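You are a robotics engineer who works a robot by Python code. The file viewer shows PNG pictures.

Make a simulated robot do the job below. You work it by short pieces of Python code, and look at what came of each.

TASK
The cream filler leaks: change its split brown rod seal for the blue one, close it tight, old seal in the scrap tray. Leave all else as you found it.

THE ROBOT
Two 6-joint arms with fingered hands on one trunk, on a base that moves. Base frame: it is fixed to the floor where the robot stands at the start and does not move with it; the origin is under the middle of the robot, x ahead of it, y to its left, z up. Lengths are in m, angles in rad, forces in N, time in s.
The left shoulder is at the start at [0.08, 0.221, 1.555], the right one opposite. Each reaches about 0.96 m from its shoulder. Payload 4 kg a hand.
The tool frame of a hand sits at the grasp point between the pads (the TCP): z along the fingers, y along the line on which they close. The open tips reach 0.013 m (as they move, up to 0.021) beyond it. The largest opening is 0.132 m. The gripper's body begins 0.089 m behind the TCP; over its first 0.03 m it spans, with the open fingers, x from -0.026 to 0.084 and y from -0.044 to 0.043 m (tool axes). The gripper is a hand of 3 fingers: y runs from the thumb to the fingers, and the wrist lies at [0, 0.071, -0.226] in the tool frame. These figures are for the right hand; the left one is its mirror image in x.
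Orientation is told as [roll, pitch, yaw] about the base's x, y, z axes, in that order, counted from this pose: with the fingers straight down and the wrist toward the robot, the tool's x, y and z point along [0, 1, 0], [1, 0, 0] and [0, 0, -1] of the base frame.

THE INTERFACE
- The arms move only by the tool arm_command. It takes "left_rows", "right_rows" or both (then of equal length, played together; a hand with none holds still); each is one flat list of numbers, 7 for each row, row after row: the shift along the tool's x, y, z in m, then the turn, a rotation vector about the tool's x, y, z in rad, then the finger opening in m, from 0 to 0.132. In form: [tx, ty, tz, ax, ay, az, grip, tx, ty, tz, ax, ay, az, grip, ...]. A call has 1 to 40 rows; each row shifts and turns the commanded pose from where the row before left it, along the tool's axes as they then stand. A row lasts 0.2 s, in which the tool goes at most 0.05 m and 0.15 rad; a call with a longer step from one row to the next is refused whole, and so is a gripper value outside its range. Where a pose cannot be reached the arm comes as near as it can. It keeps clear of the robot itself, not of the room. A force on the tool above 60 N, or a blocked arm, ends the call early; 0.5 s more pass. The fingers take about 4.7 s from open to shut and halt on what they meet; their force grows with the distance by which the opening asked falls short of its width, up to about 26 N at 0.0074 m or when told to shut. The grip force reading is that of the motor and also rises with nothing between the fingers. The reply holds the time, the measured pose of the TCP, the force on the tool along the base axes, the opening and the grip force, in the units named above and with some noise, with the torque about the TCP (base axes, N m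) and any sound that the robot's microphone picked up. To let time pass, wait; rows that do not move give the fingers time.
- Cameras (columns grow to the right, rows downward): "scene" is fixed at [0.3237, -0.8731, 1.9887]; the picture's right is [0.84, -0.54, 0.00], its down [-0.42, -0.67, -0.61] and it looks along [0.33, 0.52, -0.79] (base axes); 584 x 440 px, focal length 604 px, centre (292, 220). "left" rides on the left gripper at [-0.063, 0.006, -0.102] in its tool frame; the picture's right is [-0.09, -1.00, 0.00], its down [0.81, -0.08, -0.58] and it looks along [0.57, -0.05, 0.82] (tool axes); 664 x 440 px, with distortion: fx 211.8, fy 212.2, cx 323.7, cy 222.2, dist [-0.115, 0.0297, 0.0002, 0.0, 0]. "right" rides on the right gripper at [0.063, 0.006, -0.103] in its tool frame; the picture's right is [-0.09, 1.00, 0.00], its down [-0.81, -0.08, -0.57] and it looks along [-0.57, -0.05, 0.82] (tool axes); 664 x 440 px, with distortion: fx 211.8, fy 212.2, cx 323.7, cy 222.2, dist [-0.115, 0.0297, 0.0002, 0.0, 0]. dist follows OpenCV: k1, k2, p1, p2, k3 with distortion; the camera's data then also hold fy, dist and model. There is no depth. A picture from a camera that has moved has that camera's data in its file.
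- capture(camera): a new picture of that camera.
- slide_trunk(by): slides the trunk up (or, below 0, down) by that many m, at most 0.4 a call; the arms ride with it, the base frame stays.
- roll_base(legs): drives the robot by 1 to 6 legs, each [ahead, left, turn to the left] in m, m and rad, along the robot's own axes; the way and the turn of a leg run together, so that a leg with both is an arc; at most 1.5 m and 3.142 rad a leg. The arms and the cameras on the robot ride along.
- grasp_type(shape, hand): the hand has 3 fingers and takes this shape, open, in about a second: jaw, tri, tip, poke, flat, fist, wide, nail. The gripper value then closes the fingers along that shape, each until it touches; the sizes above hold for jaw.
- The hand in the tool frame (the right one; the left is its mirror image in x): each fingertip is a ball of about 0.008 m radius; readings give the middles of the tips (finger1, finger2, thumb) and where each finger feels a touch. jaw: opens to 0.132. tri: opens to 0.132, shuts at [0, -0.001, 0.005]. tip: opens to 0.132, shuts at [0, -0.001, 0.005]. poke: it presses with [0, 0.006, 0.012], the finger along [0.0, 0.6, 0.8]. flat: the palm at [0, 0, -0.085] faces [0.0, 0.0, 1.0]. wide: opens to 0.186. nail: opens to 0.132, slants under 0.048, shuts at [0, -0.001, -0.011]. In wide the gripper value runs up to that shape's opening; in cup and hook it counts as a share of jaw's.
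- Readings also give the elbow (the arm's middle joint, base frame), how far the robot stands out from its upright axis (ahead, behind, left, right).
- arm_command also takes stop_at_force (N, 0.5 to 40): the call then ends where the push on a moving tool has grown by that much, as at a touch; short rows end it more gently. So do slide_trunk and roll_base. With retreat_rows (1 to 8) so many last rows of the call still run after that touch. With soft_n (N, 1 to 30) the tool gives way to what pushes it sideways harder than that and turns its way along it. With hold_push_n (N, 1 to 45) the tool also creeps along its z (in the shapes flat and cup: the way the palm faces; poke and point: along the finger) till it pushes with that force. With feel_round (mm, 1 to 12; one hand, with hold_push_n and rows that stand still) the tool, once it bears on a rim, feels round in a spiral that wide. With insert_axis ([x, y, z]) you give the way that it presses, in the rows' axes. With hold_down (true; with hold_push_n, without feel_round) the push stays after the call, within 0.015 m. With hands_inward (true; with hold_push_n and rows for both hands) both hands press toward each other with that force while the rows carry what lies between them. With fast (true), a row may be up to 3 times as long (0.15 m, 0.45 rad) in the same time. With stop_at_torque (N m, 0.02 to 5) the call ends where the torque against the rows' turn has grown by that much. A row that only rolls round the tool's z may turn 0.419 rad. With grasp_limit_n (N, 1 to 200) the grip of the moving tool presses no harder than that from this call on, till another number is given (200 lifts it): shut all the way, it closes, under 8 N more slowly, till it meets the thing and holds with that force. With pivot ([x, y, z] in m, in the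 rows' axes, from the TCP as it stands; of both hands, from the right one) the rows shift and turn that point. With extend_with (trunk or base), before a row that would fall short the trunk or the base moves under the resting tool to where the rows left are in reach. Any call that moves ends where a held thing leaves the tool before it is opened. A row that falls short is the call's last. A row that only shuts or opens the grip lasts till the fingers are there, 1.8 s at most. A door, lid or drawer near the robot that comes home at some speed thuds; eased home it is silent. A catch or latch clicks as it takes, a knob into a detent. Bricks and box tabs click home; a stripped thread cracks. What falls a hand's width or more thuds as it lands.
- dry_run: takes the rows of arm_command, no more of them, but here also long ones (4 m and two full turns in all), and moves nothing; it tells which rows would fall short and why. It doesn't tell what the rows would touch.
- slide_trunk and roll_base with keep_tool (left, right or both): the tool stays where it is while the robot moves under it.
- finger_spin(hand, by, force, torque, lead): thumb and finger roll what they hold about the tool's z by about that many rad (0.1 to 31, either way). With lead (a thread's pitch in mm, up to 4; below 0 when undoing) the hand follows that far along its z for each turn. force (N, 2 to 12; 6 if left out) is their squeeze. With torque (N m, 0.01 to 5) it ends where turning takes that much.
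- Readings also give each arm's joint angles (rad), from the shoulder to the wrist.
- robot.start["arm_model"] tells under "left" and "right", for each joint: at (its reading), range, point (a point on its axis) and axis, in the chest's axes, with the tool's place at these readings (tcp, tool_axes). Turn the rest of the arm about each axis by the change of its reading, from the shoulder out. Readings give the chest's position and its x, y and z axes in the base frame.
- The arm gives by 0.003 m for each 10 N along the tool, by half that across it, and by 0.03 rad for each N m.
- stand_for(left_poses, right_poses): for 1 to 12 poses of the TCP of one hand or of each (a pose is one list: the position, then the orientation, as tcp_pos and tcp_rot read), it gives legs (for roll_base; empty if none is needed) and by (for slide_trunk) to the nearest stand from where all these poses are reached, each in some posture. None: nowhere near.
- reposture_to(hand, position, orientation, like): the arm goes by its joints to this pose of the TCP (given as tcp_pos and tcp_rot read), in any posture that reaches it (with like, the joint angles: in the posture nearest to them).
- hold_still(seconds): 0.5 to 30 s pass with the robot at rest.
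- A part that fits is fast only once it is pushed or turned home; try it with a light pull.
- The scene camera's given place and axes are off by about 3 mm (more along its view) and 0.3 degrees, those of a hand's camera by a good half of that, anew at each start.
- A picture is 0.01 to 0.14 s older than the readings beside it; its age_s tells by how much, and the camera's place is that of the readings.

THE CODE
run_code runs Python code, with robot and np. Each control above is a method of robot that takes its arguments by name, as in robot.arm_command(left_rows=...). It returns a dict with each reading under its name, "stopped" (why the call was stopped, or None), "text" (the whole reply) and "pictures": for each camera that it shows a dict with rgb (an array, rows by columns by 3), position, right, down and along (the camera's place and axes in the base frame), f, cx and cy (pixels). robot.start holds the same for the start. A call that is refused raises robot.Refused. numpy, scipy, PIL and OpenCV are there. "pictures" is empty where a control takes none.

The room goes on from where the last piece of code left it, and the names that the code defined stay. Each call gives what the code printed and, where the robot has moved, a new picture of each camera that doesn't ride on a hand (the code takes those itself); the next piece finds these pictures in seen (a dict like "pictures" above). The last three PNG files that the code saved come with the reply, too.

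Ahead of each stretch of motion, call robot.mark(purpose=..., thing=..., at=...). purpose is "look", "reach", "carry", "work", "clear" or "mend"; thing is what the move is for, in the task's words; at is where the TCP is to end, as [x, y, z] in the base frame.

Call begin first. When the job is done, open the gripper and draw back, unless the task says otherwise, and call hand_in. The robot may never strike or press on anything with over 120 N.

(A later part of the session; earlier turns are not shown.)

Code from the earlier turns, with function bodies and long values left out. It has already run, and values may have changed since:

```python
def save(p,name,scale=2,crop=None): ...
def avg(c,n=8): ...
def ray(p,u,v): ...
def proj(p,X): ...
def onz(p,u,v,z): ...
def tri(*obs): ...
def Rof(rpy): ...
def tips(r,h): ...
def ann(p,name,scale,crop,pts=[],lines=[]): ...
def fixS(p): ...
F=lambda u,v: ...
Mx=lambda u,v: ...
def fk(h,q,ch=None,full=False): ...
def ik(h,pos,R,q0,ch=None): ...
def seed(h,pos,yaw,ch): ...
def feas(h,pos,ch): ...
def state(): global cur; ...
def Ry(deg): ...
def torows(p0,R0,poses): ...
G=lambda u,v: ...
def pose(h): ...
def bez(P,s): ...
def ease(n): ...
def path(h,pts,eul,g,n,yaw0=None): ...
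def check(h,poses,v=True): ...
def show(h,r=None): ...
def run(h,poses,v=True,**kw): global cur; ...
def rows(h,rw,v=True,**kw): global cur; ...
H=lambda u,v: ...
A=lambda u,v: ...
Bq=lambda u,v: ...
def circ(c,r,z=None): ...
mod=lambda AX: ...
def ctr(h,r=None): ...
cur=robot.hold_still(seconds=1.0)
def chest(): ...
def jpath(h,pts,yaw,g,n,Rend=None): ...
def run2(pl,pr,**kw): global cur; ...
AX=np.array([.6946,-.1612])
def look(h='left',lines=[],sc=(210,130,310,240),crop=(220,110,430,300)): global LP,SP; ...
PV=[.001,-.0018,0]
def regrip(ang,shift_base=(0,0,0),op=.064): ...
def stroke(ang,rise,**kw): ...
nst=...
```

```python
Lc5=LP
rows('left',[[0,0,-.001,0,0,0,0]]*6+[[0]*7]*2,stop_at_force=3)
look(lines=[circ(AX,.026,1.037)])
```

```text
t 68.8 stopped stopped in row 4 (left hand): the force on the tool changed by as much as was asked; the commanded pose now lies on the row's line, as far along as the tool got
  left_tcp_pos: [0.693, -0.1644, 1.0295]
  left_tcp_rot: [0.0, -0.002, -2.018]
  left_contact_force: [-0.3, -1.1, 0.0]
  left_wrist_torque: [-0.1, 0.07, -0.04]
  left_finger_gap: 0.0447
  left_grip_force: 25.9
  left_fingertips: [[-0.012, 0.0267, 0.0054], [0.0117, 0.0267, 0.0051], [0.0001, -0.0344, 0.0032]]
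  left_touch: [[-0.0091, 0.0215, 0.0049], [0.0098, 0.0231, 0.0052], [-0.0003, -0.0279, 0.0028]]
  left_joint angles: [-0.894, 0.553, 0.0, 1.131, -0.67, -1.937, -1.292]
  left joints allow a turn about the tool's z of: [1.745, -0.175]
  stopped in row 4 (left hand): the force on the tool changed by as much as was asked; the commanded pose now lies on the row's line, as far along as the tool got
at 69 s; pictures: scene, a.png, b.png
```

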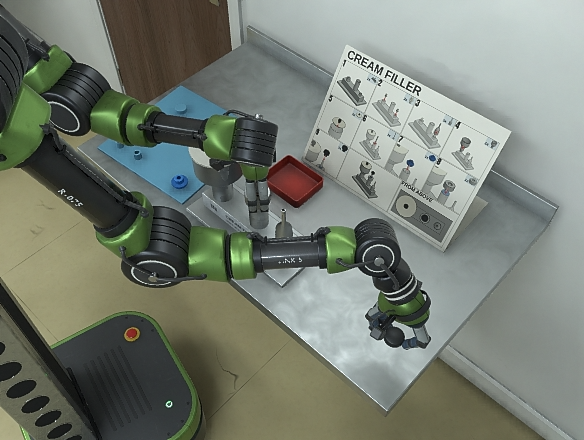

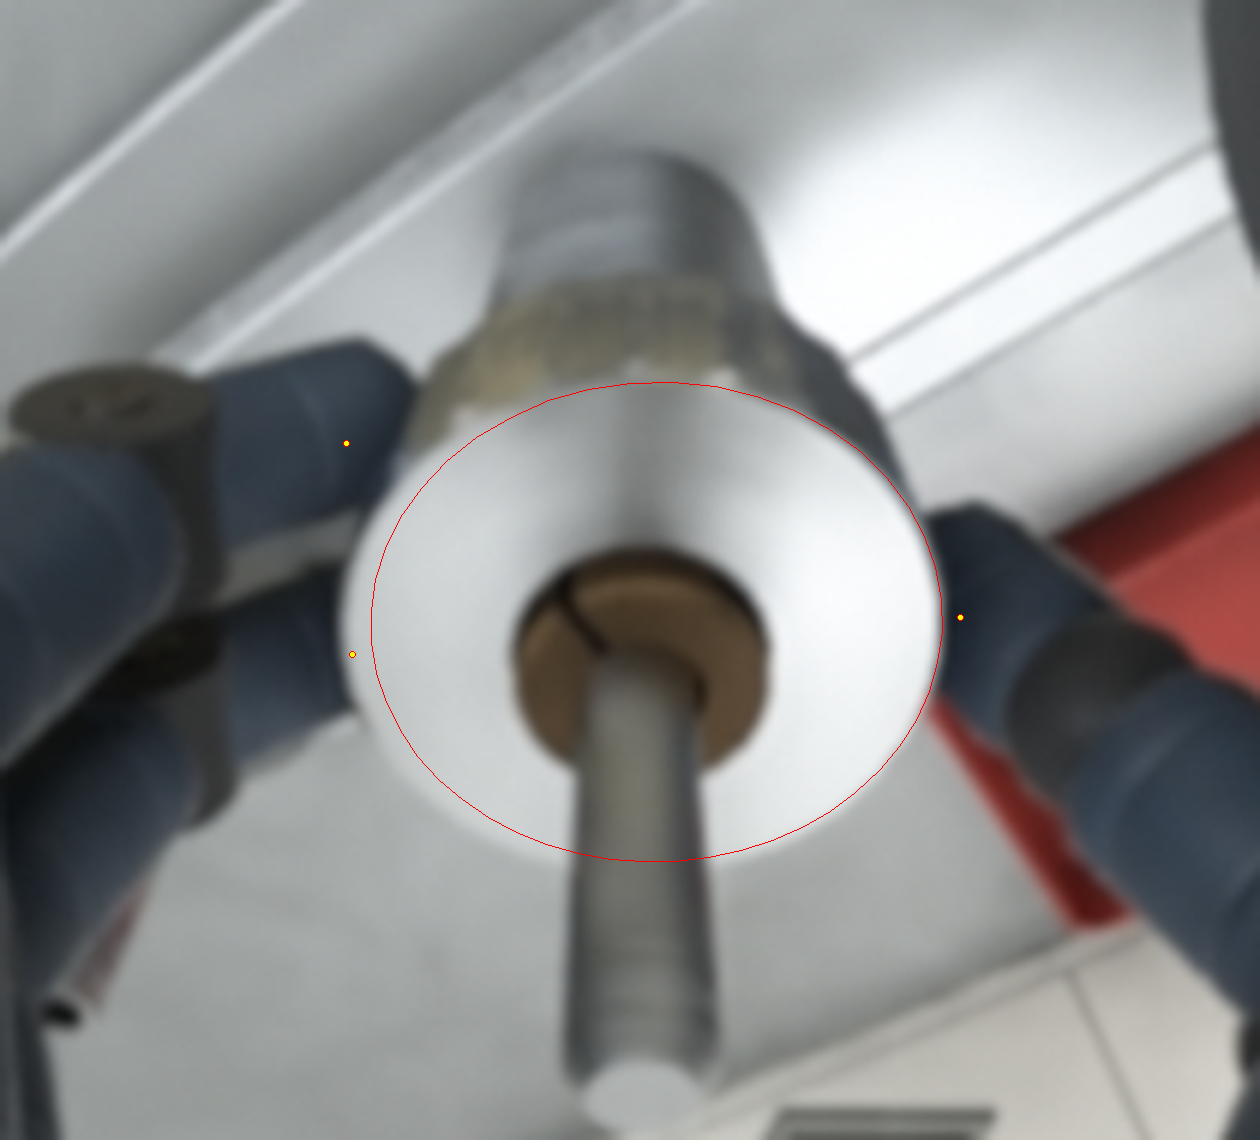

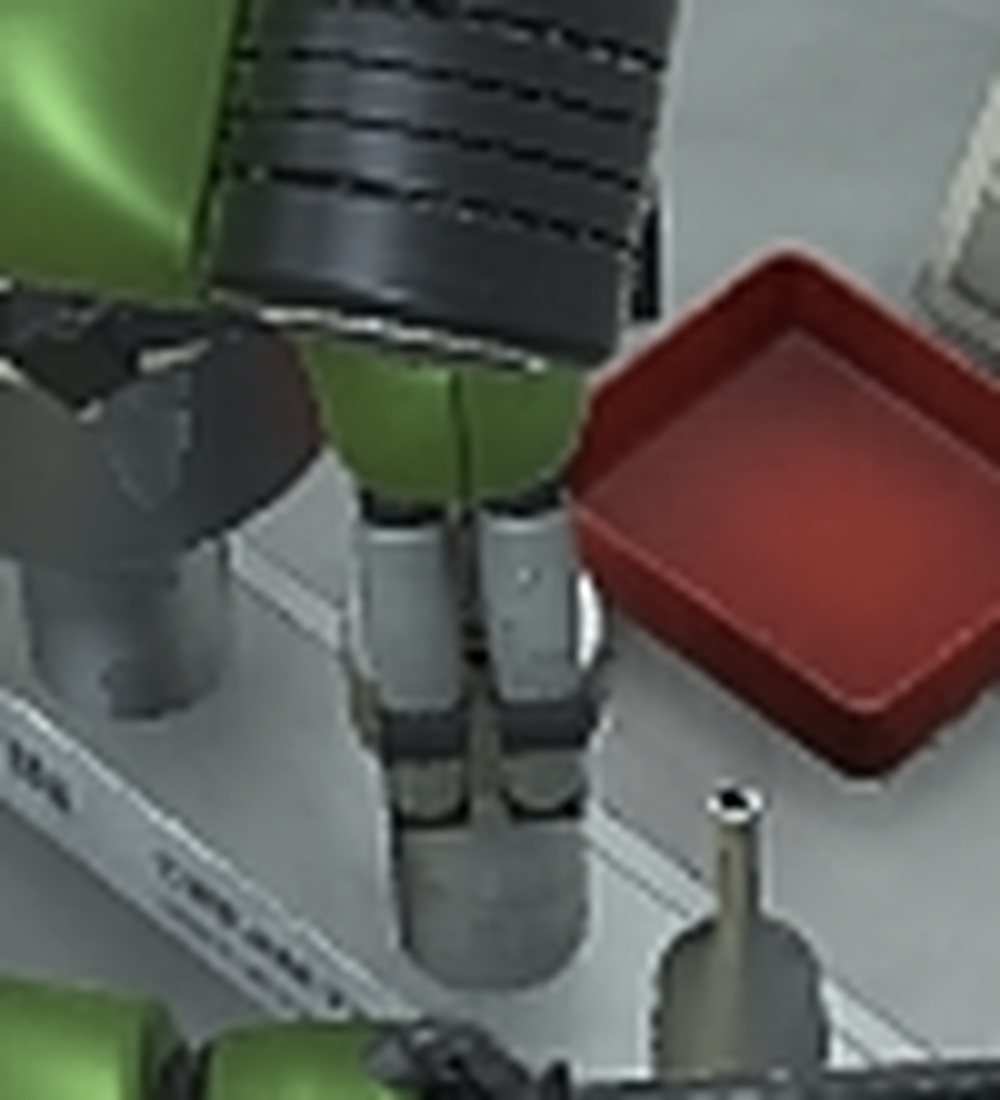

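```python
PV=[.0,-.0024,0]
dz=0
for i in range(3):
    regrip(1.54,(0,0,dz));dz=-.0022
    if cur['stopped']: break
    stroke(-1.54,.0028,stop_at_torque=.8);nst+=1
    if cur['stopped'] or cur['left_mean force'][2]>-2.8: break
print(nst,ctr('left'))
look(lines=[circ(AX,.026,1.039)])
```

```text
t 73.6 stopped None
  left_tcp_pos: [0.6923, -0.1605, 1.0297]
  left_tcp_rot: [-0.006, 0.003, 2.724]
  left_contact_force: [1.0, 0.8, 0.1]
  left_mean force: [-0.21, 0.03, -0.21]
  left_wrist_torque: [0.02, 0.05, -0.03]
  left_finger_gap: 0.045
  left_grip_force: 26.1
  left_fingertips: [[-0.0119, 0.0247, 0.0047], [0.0117, 0.026, 0.0052], [-0.0001, -0.0359, 0.0033]]
  left_touch: [[-0.0092, 0.0195, 0.0045], [0.0096, 0.0215, 0.0051], [-0.0002, -0.0299, 0.0035]]
  left_joint angles: [-0.827, 0.276, 0.0, 1.559, -0.286, -1.189, -2.716]
  left joints allow a turn about the tool's z of: [0.175, -1.571]
t 76.7 stopped None
  left_tcp_pos: [0.6925, -0.1636, 1.0307]
  left_tcp_rot: [-0.002, 0.0, -2.021]
  left_contact_force: [-4.3, -4.9, -5.6]
  left_mean force: [-3.32, -3.91, -5.77]
  left_wrist_torque: [-0.12, 0.04, -0.04]
  left_finger_gap: 0.0446
  left_grip_force: 26.4
  left_fingertips: [[-0.0118, 0.026, 0.0056], [0.0121, 0.0269, 0.0049], [0.0006, -0.0353, 0.0033]]
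  left_touch: [[-0.0083, 0.0207, 0.0052], [0.0101, 0.0221, 0.0057], [-0.0005, -0.0281, 0.0029]]
  left_joint angles: [-0.894, 0.552, 0.0, 1.138, -0.674, -1.941, -1.299]
  left joints allow a turn about the tool's z of: [1.745, 0.0]
t 82.5 stopped None
  left_tcp_pos: [0.693, -0.161, 1.0315]
  left_tcp_rot: [-0.004, 0.003, 2.721]
  left_contact_force: [1.0, -0.4, -1.0]
  left_mean force: [-0.34, -0.24, -0.09]
  left_wrist_torque: [0.02, 0.08, 0.0]
  left_finger_gap: 0.0445
  left_grip_force: 26.0
  left_fingertips: [[-0.0117, 0.0256, 0.0053], [0.0124, 0.0253, 0.0049], [-0.0002, -0.0356, 0.0039]]
  left_touch: [[-0.009, 0.0203, 0.0053], [0.0096, 0.0219, 0.0048], [-0.0008, -0.0298, 0.0034]]
  left_joint angles: [-0.826, 0.274, 0.0, 1.564, -0.281, -1.189, -2.723]
  left joints allow a turn about the tool's z of: [0.175, -1.571]
t 85.5 stopped None
  left_tcp_pos: [0.6927, -0.1649, 1.0321]
  left_tcp_rot: [0.0, -0.002, -2.019]
  left_contact_force: [-1.1, -5.4, -4.0]
  left_mean force: [-2.79, -4.32, -4.54]
  left_wrist_torque: [-0.15, 0.05, -0.05]
  left_finger_gap: 0.0438
  left_grip_force: 25.9
  left_fingertips: [[-0.0124, 0.0261, 0.005], [0.0113, 0.0268, 0.0057], [0.0001, -0.0353, 0.003]]
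  left_touch: [[-0.0089, 0.0208, 0.0048], [0.0098, 0.0221, 0.0069], [-0.0012, -0.0294, 0.0026]]
  left_joint angles: [-0.894, 0.552, 0.0, 1.143, -0.672, -1.944, -1.299]
  left joints allow a turn about the tool's z of: [1.745, 0.0]
t 91.2 stopped None
  left_tcp_pos: [0.6922, -0.16, 1.0317]
  left_tcp_rot: [-0.005, 0.003, 2.721]
  left_contact_force: [0.5, 0.4, -0.8]
  left_mean force: [-0.47, 0.07, -0.07]
  left_wrist_torque: [-0.01, 0.07, -0.04]
  left_finger_gap: 0.0456
  left_grip_force: 26.0
  left_fingertips: [[-0.0124, 0.0261, 0.005], [0.0127, 0.0271, 0.0052], [0.0001, -0.0353, 0.003]]
  left_touch: [[-0.009, 0.021, 0.0057], [0.0102, 0.022, 0.005], [-0.0001, -0.029, 0.0029]]
  left_joint angles: [-0.826, 0.276, 0.0, 1.564, -0.283, -1.192, -2.721]
  left joints allow a turn about the tool's z of: [0.175, -1.571]
t 94.3 stopped None
  left_tcp_pos: [0.6933, -0.1652, 1.0336]
  left_tcp_rot: [-0.003, 0.002, -2.016]
  left_contact_force: [-1.9, -3.6, -6.6]
  left_mean force: [-2.12, -3.39, -6.26]
  left_wrist_torque: [-0.14, 0.05, -0.06]
  left_finger_gap: 0.0445
  left_grip_force: 26.1
  left_fingertips: [[-0.0124, 0.0261, 0.005], [0.0127, 0.0271, 0.0052], [0.0001, -0.0353, 0.003]]
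  left_touch: [[-0.0093, 0.0217, 0.005], [0.0103, 0.0225, 0.0051], [0.0008, -0.029, 0.0036]]
  left_joint angles: [-0.894, 0.555, 0.0, 1.14, -0.675, -1.95, -1.299]
  left joints allow a turn about the tool's z of: [1.745, 0.0]
8 (array([ 0.0013, -0.0031,  0.0044]), 0.0322, array([ 0.6958, -0.163 ,  1.0292]))
at 94 s; pictures: scene, a.png, b.png
```

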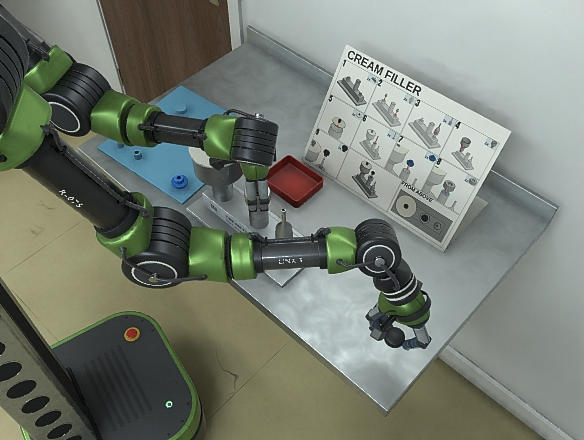

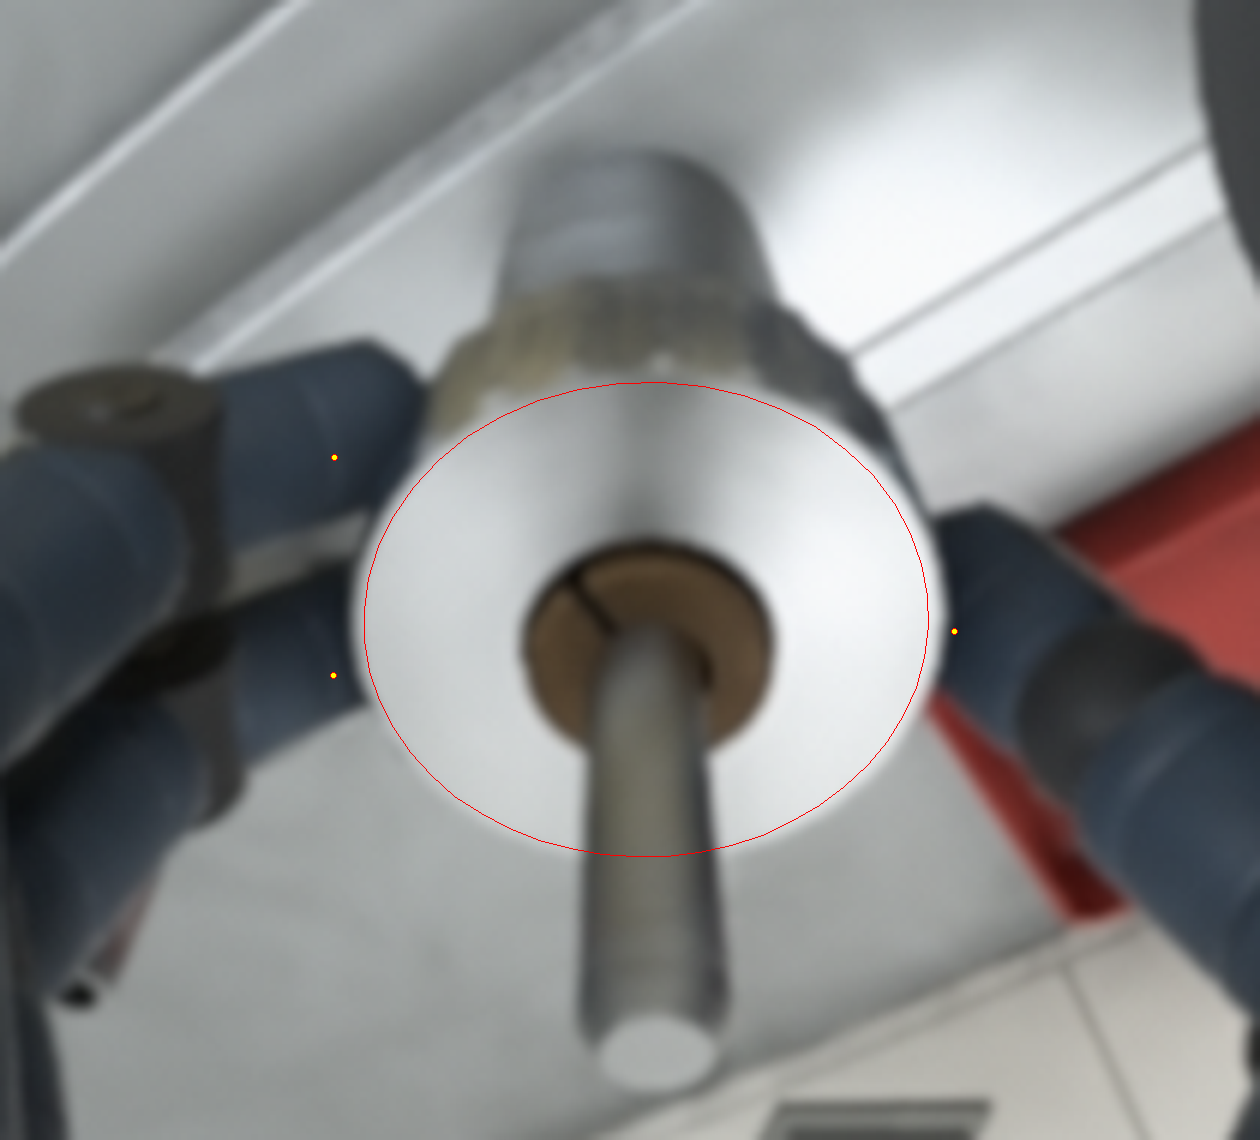

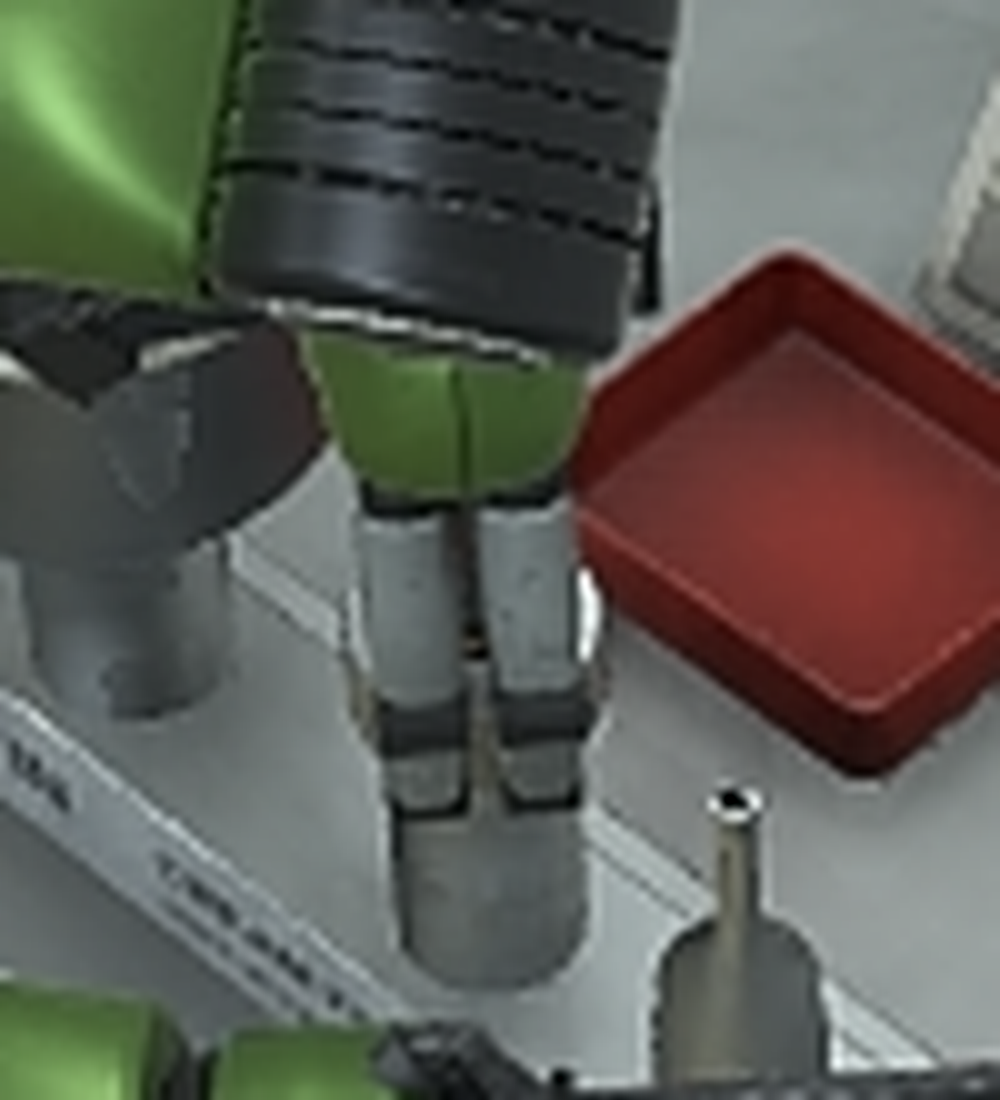

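```python
regrip(1.54,(.0011,-.0006,-.0024))
rows('left',[[0,0,-.0005,0,0,-.07,0]]+[[0,0,-.0005,0,0,-.13,0]]*4+[[0]*7]*3,pivot=PV,stop_at_torque=.8)
print(ctr('left'))
look(lines=[circ(AX,.026,1.039)])
```

```text
t 100.5 stopped None
  left_tcp_pos: [0.6939, -0.16, 1.0329]
  left_tcp_rot: [-0.006, 0.003, 2.727]
  left_contact_force: [3.2, 1.6, -0.1]
  left_mean force: [1.21, 0.43, 0.13]
  left_wrist_torque: [0.05, 0.07, 0.01]
  left_finger_gap: 0.0454
  left_grip_force: 25.8
  left_fingertips: [[-0.0119, 0.0273, 0.0043], [0.0123, 0.0282, 0.0048], [-0.0002, -0.0351, 0.0028]]
  left_touch: [[-0.0087, 0.0228, 0.0054], [0.0099, 0.0224, 0.0042], [0.0014, -0.0282, 0.0034]]
  left_joint angles: [-0.826, 0.281, 0.0, 1.56, -0.284, -1.196, -2.717]
  left joints allow a turn about the tool's z of: [0.175, -1.571]
t 102.1 stopped None
  left_tcp_pos: [0.6937, -0.1627, 1.0336]
  left_tcp_rot: [0.0, 0.001, -2.976]
  left_contact_force: [0.9, 1.6, -4.6]
  left_mean force: [1.28, 2.25, -4.16]
  left_wrist_torque: [0.04, 0.07, -0.04]
  left_finger_gap: 0.0453
  left_grip_force: 26.3
  left_fingertips: [[-0.0119, 0.0273, 0.0043], [0.0123, 0.0282, 0.0048], [-0.0002, -0.0351, 0.0028]]
  left_touch: [[-0.0092, 0.0221, 0.0047], [0.0097, 0.0226, 0.0054], [0.0007, -0.0276, 0.0032]]
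  left_joint angles: [-0.888, 0.354, 0.0, 1.456, -0.602, -1.44, -2.122]
  left joints allow a turn about the tool's z of: [0.698, -1.047]
(array([ 0.0013, -0.0025,  0.004 ]), 0.0326, array([ 0.6964, -0.1636,  1.0296]))
at 102 s; pictures: scene, a.png, b.png
```

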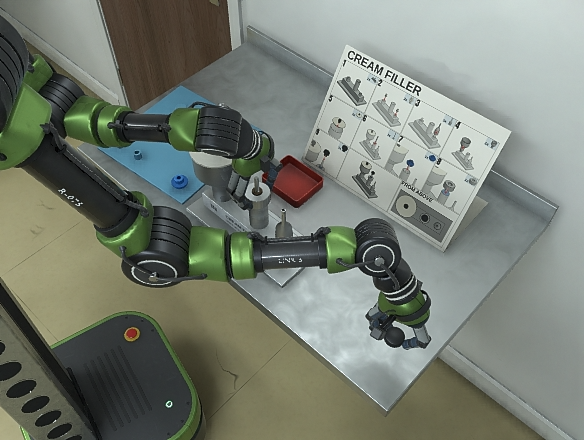

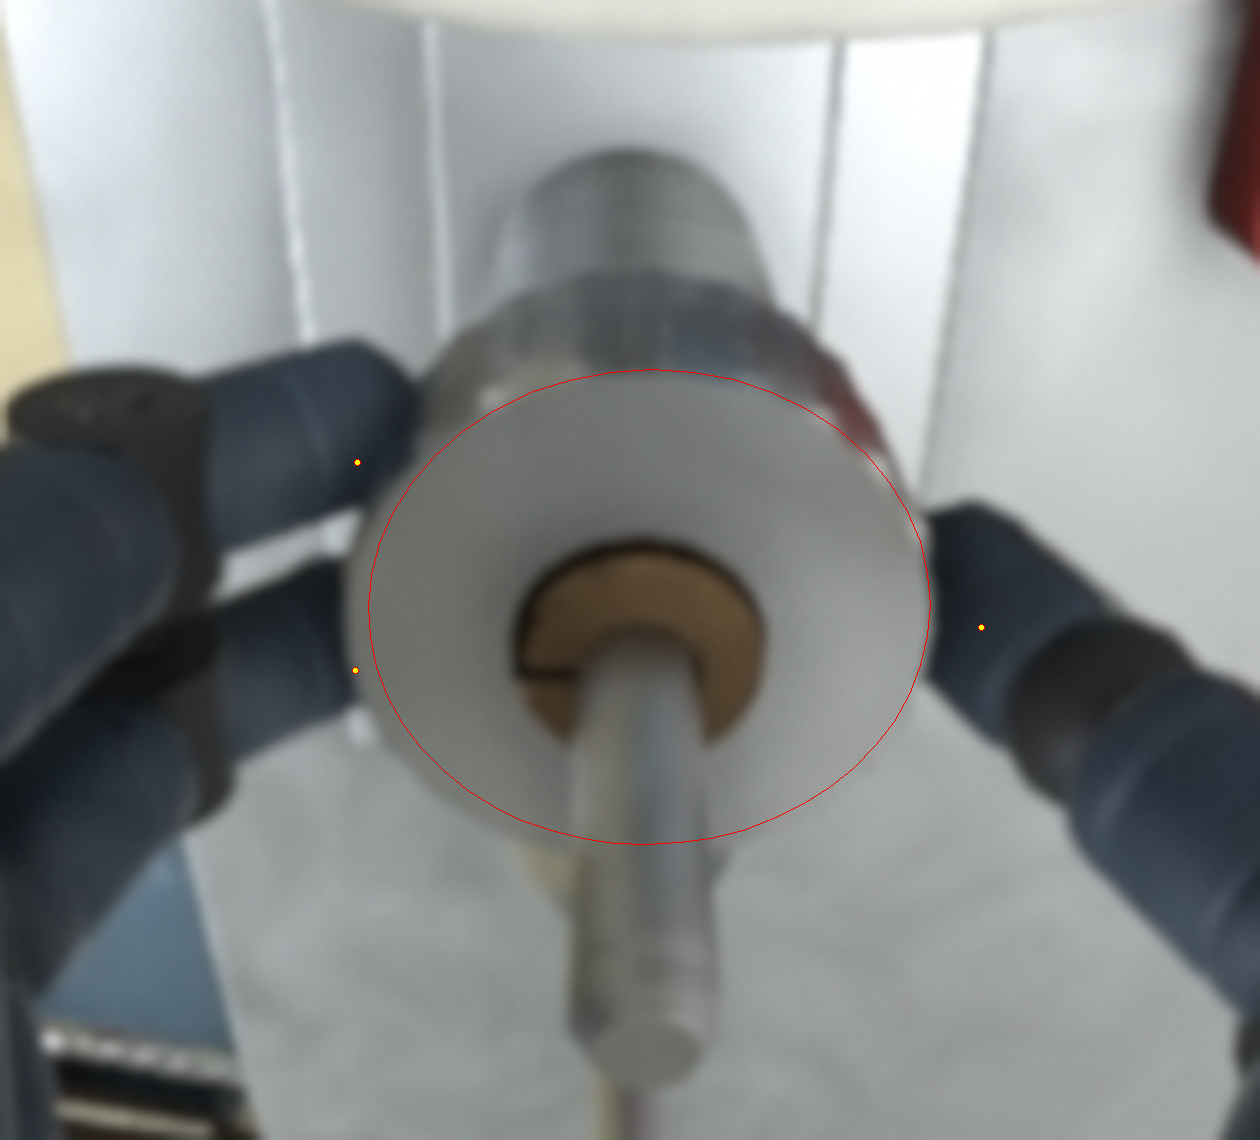

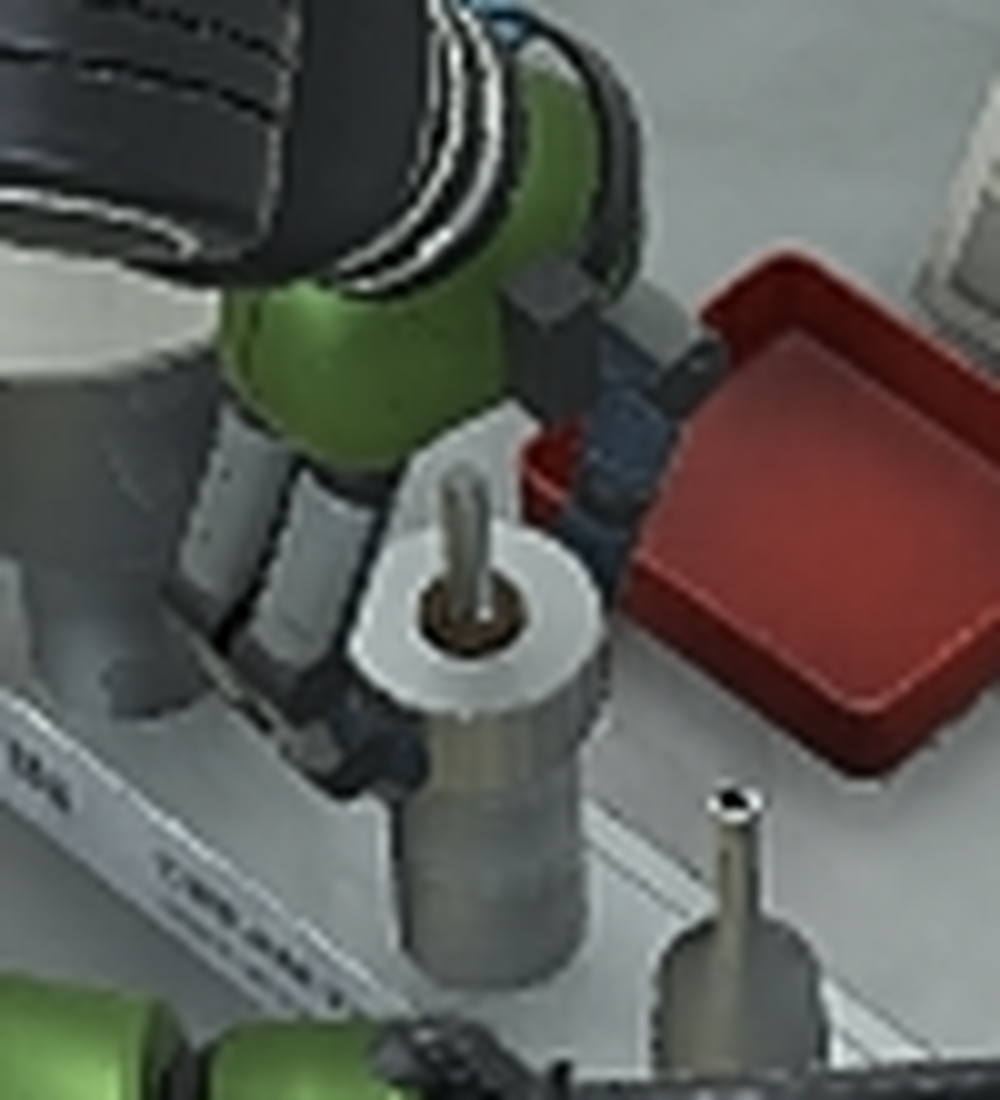

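```python
Lc9=LP; c9=cur
rows('left',[[0,0,-.0001,0,0,-.13,0]]*7+[[0]*7]*3,pivot=PV,stop_at_torque=.8);nst+=1
print(ctr('left'))
look(lines=[circ(AX,.026,1.040)])
```

```text
t 104.2 stopped None
  left_tcp_pos: [0.6928, -0.1631, 1.0338]
  left_tcp_rot: [0.002, 0.0, -2.059]
  left_contact_force: [-1.9, 1.0, -6.6]
  left_mean force: [-2.4, 2.18, -6.26]
  left_wrist_torque: [-0.03, 0.06, -0.03]
  left_finger_gap: 0.0449
  left_grip_force: 26.4
  left_fingertips: [[-0.0119, 0.0273, 0.0043], [0.0123, 0.0282, 0.0048], [-0.0002, -0.0351, 0.0028]]
  left_touch: [[-0.0087, 0.0233, 0.0048], [0.0096, 0.0234, 0.0051], [0.001, -0.0285, 0.0027]]
  left_joint angles: [-0.895, 0.543, 0.0, 1.162, -0.684, -1.929, -1.337]
  left joints allow a turn about the tool's z of: [1.745, -0.175]
(array([ 0.0013, -0.0025,  0.004 ]), 0.0326, array([ 0.6952, -0.1615,  1.0298]))
at 104 s; pictures: scene, a.png, b.png
```

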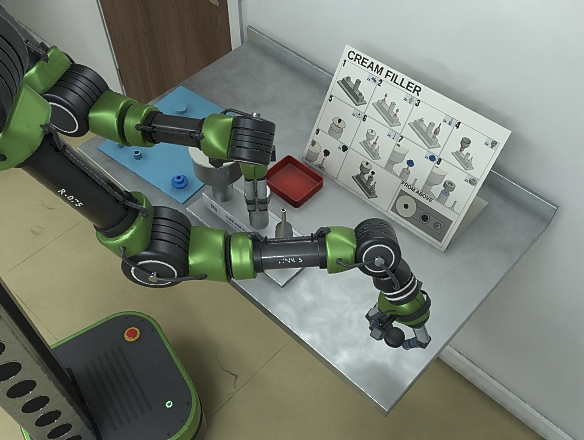

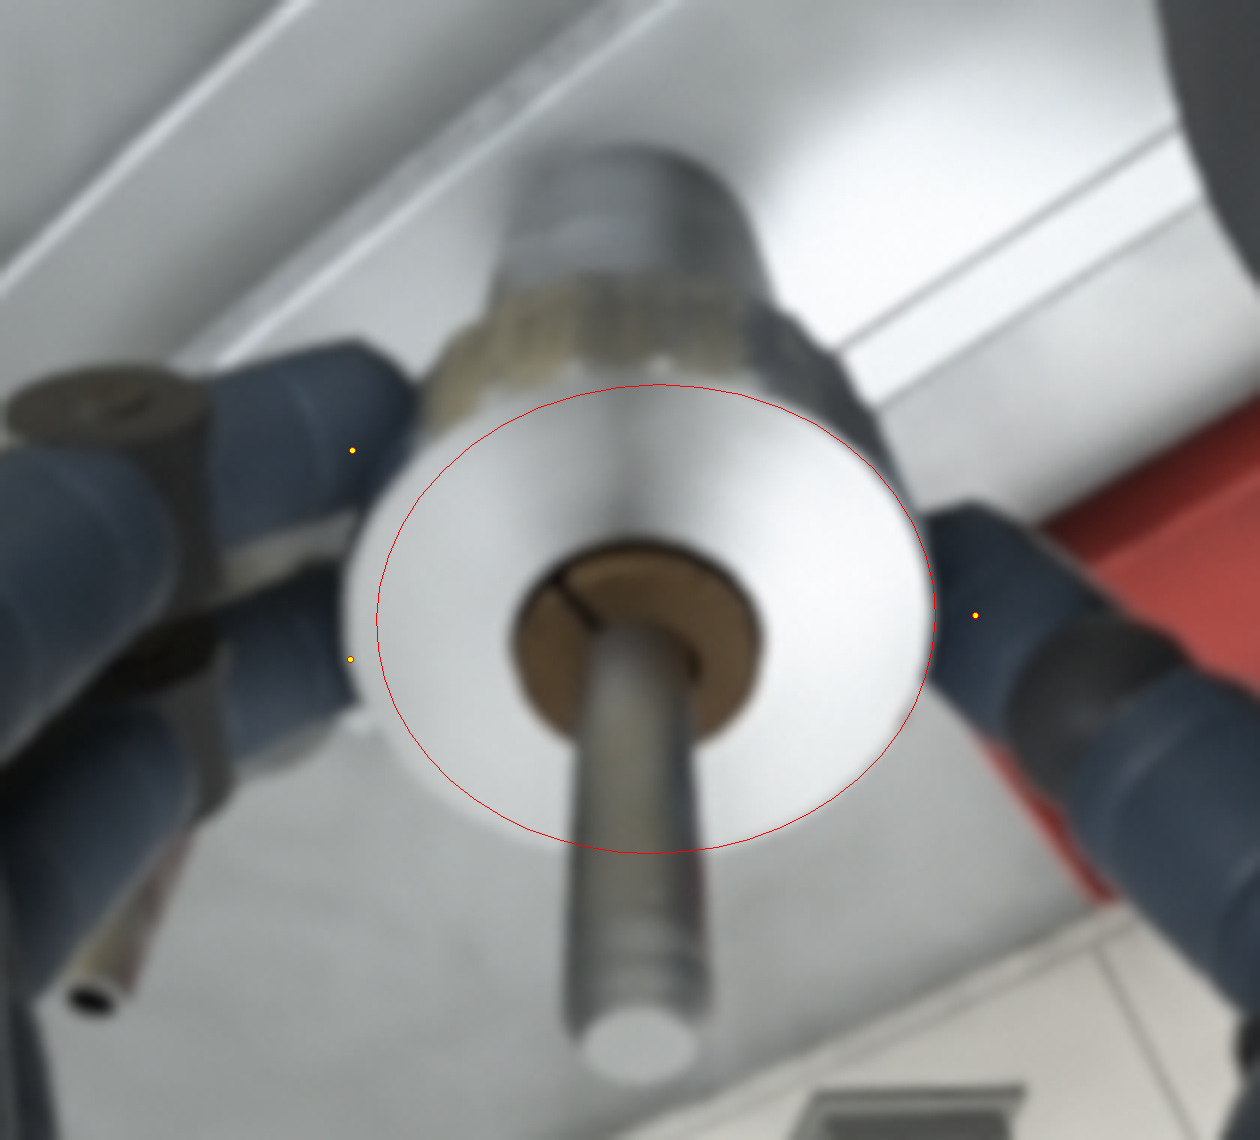

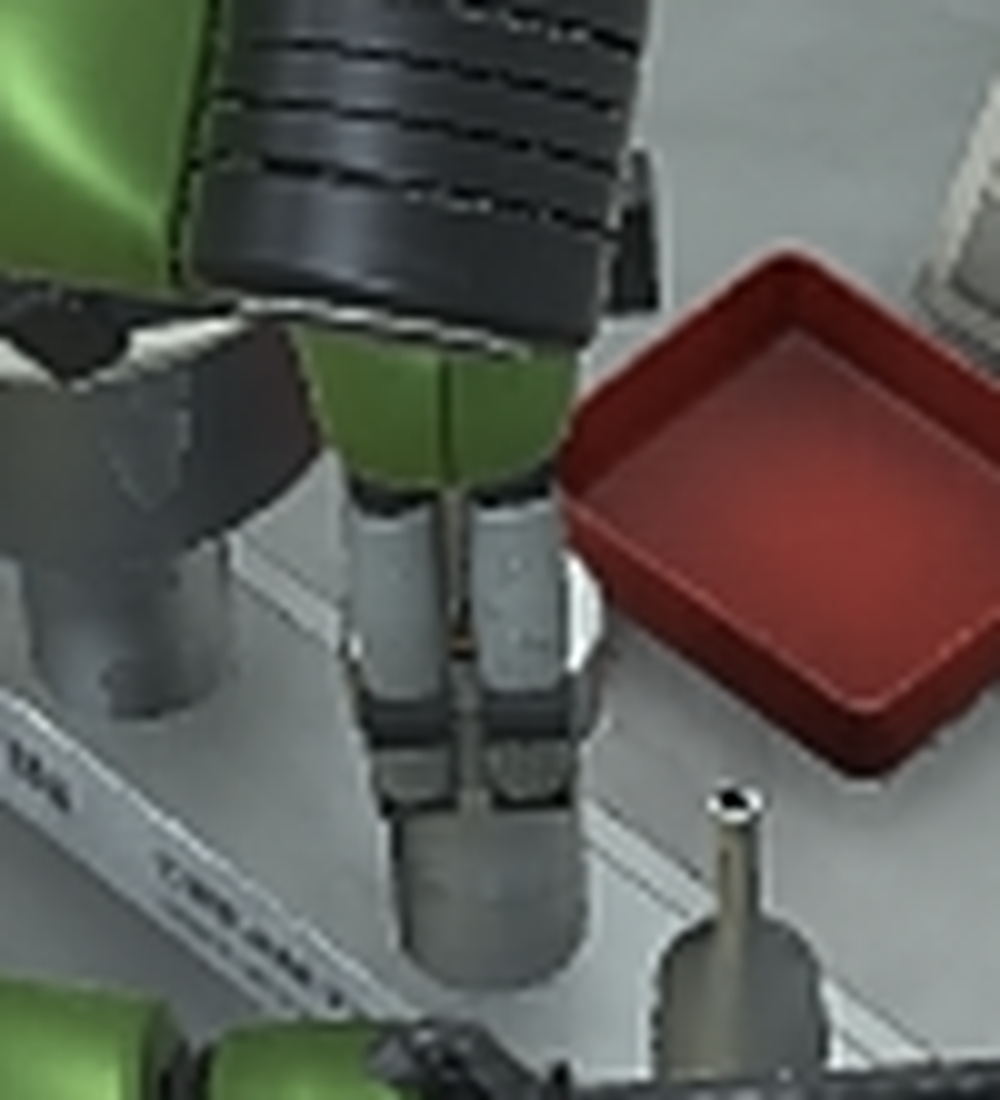

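```python
ang=1.50;dz=-.0026;hist=[LP]
for i in range(2):
    regrip(ang,(0,0,dz));dz=-.0023;ang=1.54
    if cur['stopped']: break
    stroke(-1.54,.0028,stop_at_torque=.8);nst+=1;hist.append(avg('left',3))
    if cur['stopped'] or cur['left_mean force'][2]>-2.8: break
print(nst,ctr('left'))
look(lines=[circ(AX,.026,1.040)])
```

```text
t 109.4 stopped None
  left_tcp_pos: [0.6925, -0.1606, 1.0344]
  left_tcp_rot: [-0.008, 0.003, 2.723]
  left_contact_force: [-0.4, -0.1, -0.5]
  left_mean force: [-0.09, -0.16, -0.11]
  left_wrist_torque: [0.02, 0.09, 0.04]
  left_finger_gap: 0.0455
  left_grip_force: 25.8
  left_fingertips: [[-0.0117, 0.026, 0.0054], [0.0122, 0.0272, 0.0042], [0.0004, -0.0352, 0.0033]]
  left_touch: [[-0.0098, 0.021, 0.0042], [0.0096, 0.0222, 0.0053], [0.0014, -0.029, 0.0029]]
  left_joint angles: [-0.827, 0.279, 0.0, 1.566, -0.284, -1.199, -2.721]
  left joints allow a turn about the tool's z of: [0.175, -1.571]
t 112.5 stopped None
  left_tcp_pos: [0.693, -0.1648, 1.0361]
  left_tcp_rot: [0.004, 0.0, -2.017]
  left_contact_force: [-2.7, -1.1, -5.2]
  left_mean force: [-3.11, -1.1, -5.8]
  left_wrist_torque: [-0.07, 0.06, -0.04]
  left_finger_gap: 0.0454
  left_grip_force: 25.7
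  left_fingertips: [[-0.0117, 0.026, 0.0054], [0.0122, 0.0272, 0.0042], [0.0, -0.0335, 0.0029]]
  left_touch: [[-0.0094, 0.0223, 0.0052], [0.0085, 0.0231, 0.0056], [0.0019, -0.0289, 0.0028]]
  left_joint angles: [-0.894, 0.555, 0.0, 1.145, -0.675, -1.951, -1.3]
  left joints allow a turn about the tool's z of: [1.745, 0.0]
t 117.6 stopped None
  left_tcp_pos: [0.6924, -0.1618, 1.0355]
  left_tcp_rot: [-0.006, 0.002, 2.73]
  left_contact_force: [1.5, 0.2, 0.3]
  left_mean force: [0.74, -0.01, 0.24]
  left_wrist_torque: [0.02, 0.07, 0.05]
  left_finger_gap: 0.0453
  left_grip_force: 26.7
  left_fingertips: [[-0.0119, 0.027, 0.0057], [0.0115, 0.0282, 0.0045], [0.0, -0.033, 0.0027]]
  left_touch: [[-0.0099, 0.0219, 0.0051], [0.0089, 0.0229, 0.0043], [0.001, -0.0284, 0.0031]]
  left_joint angles: [-0.827, 0.283, 0.0, 1.564, -0.284, -1.203, -2.717]
  left joints allow a turn about the tool's z of: [0.175, -1.571]
t 120.7 stopped None
  left_tcp_pos: [0.6947, -0.1649, 1.0352]
  left_tcp_rot: [0.005, 0.0, -2.018]
  left_contact_force: [-2.0, 2.6, -6.8]
  left_mean force: [-1.34, 1.64, -6.55]
  left_wrist_torque: [-0.02, 0.04, -0.03]
  left_finger_gap: 0.0452
  left_grip_force: 25.8
  left_fingertips: [[-0.0119, 0.027, 0.0057], [0.0115, 0.0282, 0.0045], [0.0, -0.033, 0.0027]]
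  left_touch: [[-0.0104, 0.0218, 0.0049], [0.0095, 0.0228, 0.0046], [0.0014, -0.029, 0.0023]]
  left_joint angles: [-0.894, 0.553, 0.0, 1.152, -0.677, -1.95, -1.304]
  left joints allow a turn about the tool's z of: [1.745, 0.0]
11 (array([ 0.0013, -0.0016,  0.0043]), 0.0315, array([ 0.6966, -0.1641,  1.0309]))
at 121 s; pictures: scene, a.png, b.png
```

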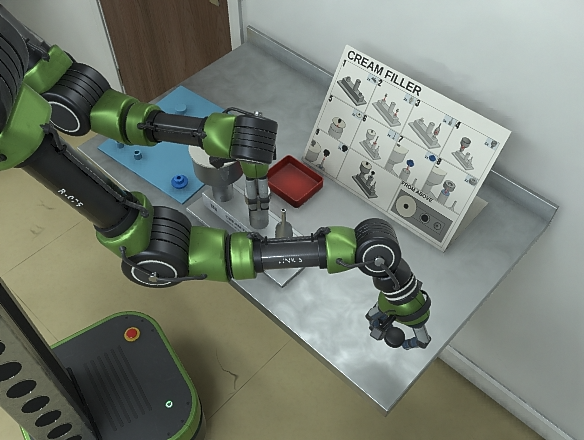

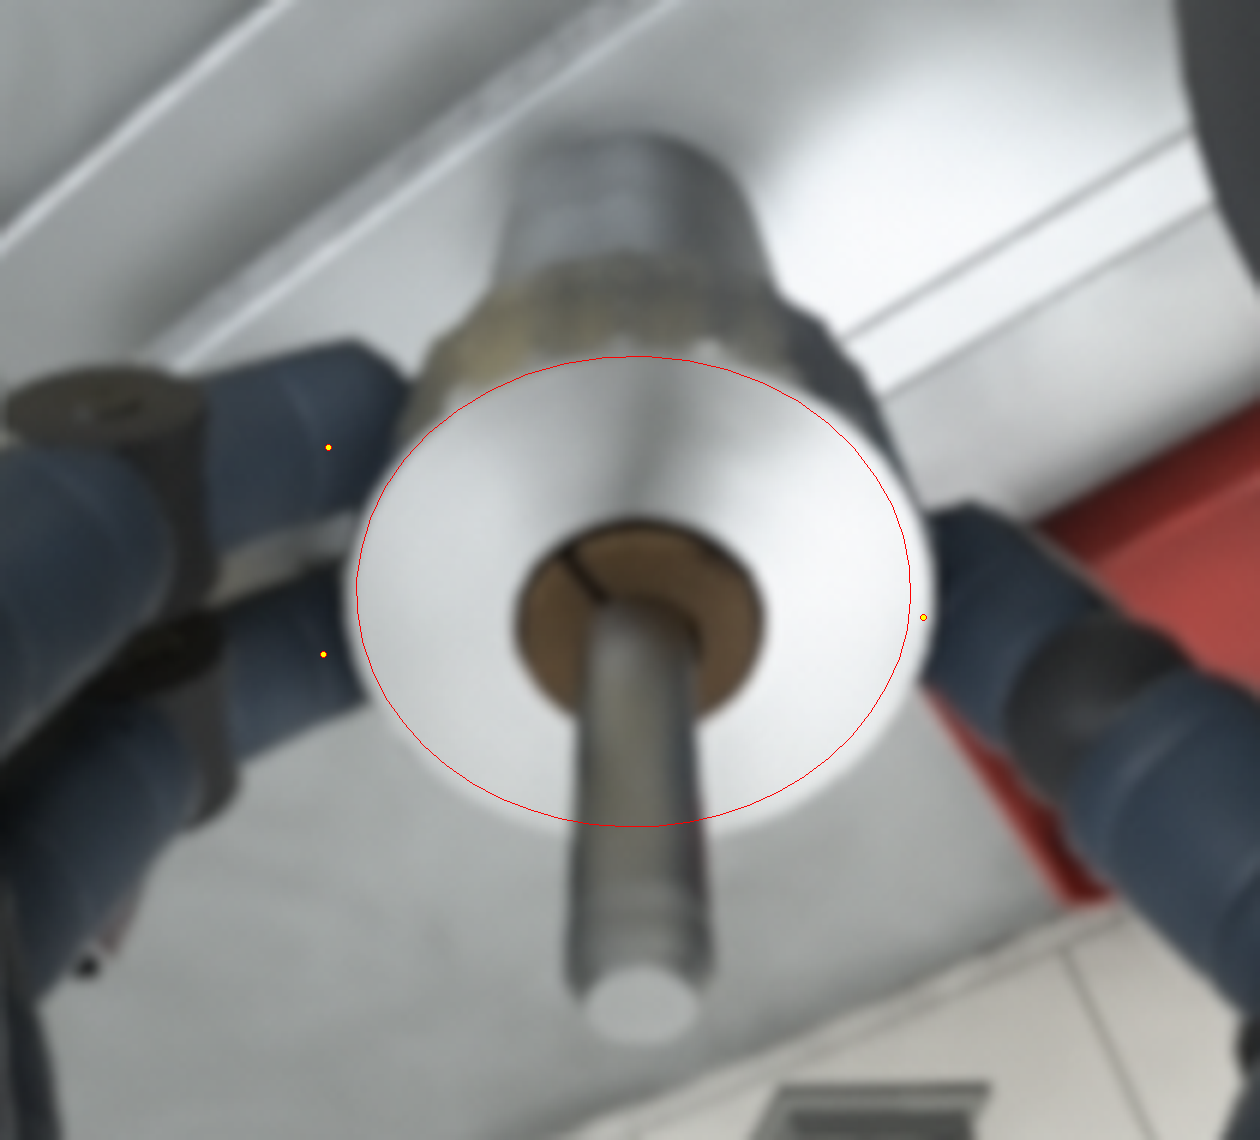

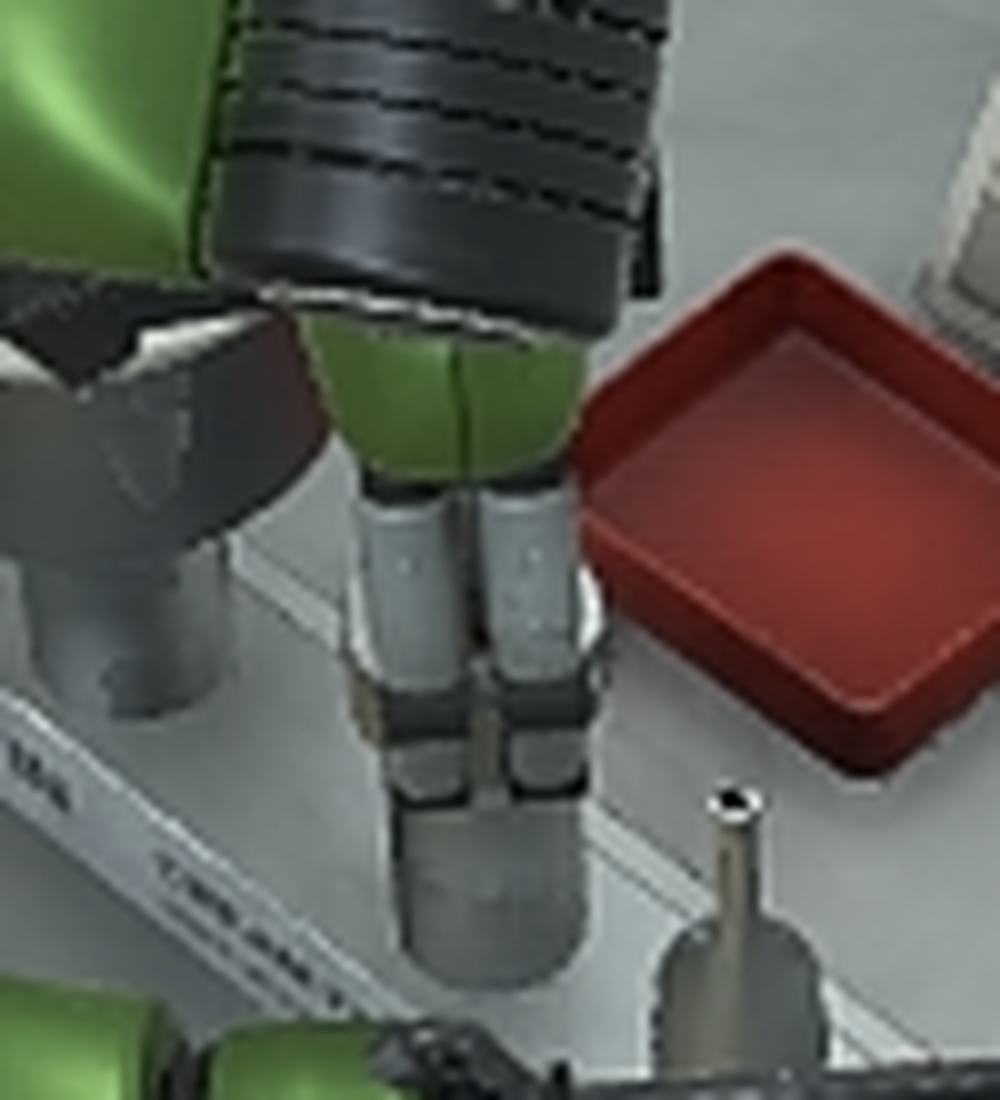

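```python
dz=-.005
for i in range(3):
    regrip(1.535,(0,0,dz));dz=-.0027
    if cur['stopped']: break
    stroke(-1.535,.0028,stop_at_torque=.8);nst+=1;hist.append(avg('left',3))
    if cur['stopped'] or cur['left_mean force'][2]>-2.8: break
print(nst,ctr('left'))
look(lines=[circ(AX,.026,1.041)])
```

```text
t 125.9 stopped None
  left_tcp_pos: [0.6922, -0.1618, 1.0323]
  left_tcp_rot: [-0.007, 0.003, 2.727]
  left_contact_force: [1.0, 0.3, 0.2]
  left_mean force: [0.76, 0.18, 0.54]
  left_wrist_torque: [0.02, 0.1, 0.05]
  left_finger_gap: 0.0453
  left_grip_force: 26.1
  left_fingertips: [[-0.0119, 0.027, 0.0057], [0.0114, 0.0274, 0.0043], [0.0005, -0.0342, 0.0031]]
  left_touch: [[-0.0097, 0.0214, 0.004], [0.0093, 0.0232, 0.005], [0.0, -0.0281, 0.0028]]
  left_joint angles: [-0.827, 0.281, 0.0, 1.562, -0.286, -1.197, -2.717]
  left joints allow a turn about the tool's z of: [0.175, -1.571]
t 129.0 stopped None
  left_tcp_pos: [0.693, -0.1637, 1.0339]
  left_tcp_rot: [0.003, 0.001, -2.022]
  left_contact_force: [-0.5, 0.7, -5.1]
  left_mean force: [-0.66, 1.21, -5.94]
  left_wrist_torque: [-0.06, 0.03, -0.01]
  left_finger_gap: 0.0446
  left_grip_force: 25.4
  left_fingertips: [[-0.0119, 0.027, 0.0057], [0.0114, 0.0274, 0.0043], [0.0005, -0.0342, 0.0031]]
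  left_touch: [[-0.0105, 0.0219, 0.0047], [0.0092, 0.023, 0.005], [0.0005, -0.0276, 0.0032]]
  left_joint angles: [-0.895, 0.553, 0.0, 1.147, -0.679, -1.946, -1.306]
  left joints allow a turn about the tool's z of: [1.745, 0.0]
t 134.2 stopped None
  left_tcp_pos: [0.6927, -0.1611, 1.0346]
  left_tcp_rot: [-0.008, 0.002, 2.732]
  left_contact_force: [0.2, -0.6, -1.0]
  left_mean force: [0.18, 0.15, 0.25]
  left_wrist_torque: [-0.01, 0.05, 0.03]
  left_finger_gap: 0.0441
  left_grip_force: 26.3
  left_fingertips: [[-0.0113, 0.0256, 0.0055], [0.0114, 0.0274, 0.0043], [0.0005, -0.0342, 0.0031]]
  left_touch: [[-0.009, 0.0202, 0.005], [0.0101, 0.0215, 0.0056], [-0.0003, -0.0283, 0.0027]]
  left_joint angles: [-0.827, 0.281, 0.0, 1.564, -0.29, -1.199, -2.712]
  left joints allow a turn about the tool's z of: [0.175, -1.571]
t 137.3 stopped None
  left_tcp_pos: [0.693, -0.1656, 1.0373]
  left_tcp_rot: [0.003, 0.003, -2.019]
  left_contact_force: [-0.5, 0.1, -2.0]
  left_mean force: [-0.37, 0.07, -1.83]
  left_wrist_torque: [0.01, 0.03, -0.02]
  left_finger_gap: 0.0441
  left_grip_force: 26.0
  left_fingertips: [[-0.0113, 0.0256, 0.0055], [0.0114, 0.0274, 0.0043], [0.0005, -0.0342, 0.0031]]
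  left_touch: [[-0.01, 0.0221, 0.0049], [0.0094, 0.0218, 0.0049], [0.0002, -0.028, 0.0033]]
  left_joint angles: [-0.895, 0.557, 0.0, 1.147, -0.681, -1.953, -1.304]
  left joints allow a turn about the tool's z of: [1.745, 0.0]
13 (array([ 0.0024, -0.0028,  0.0043]), 0.0315, array([ 0.6964, -0.1641,  1.033 ]))
at 137 s; pictures: scene, a.png, b.png
```

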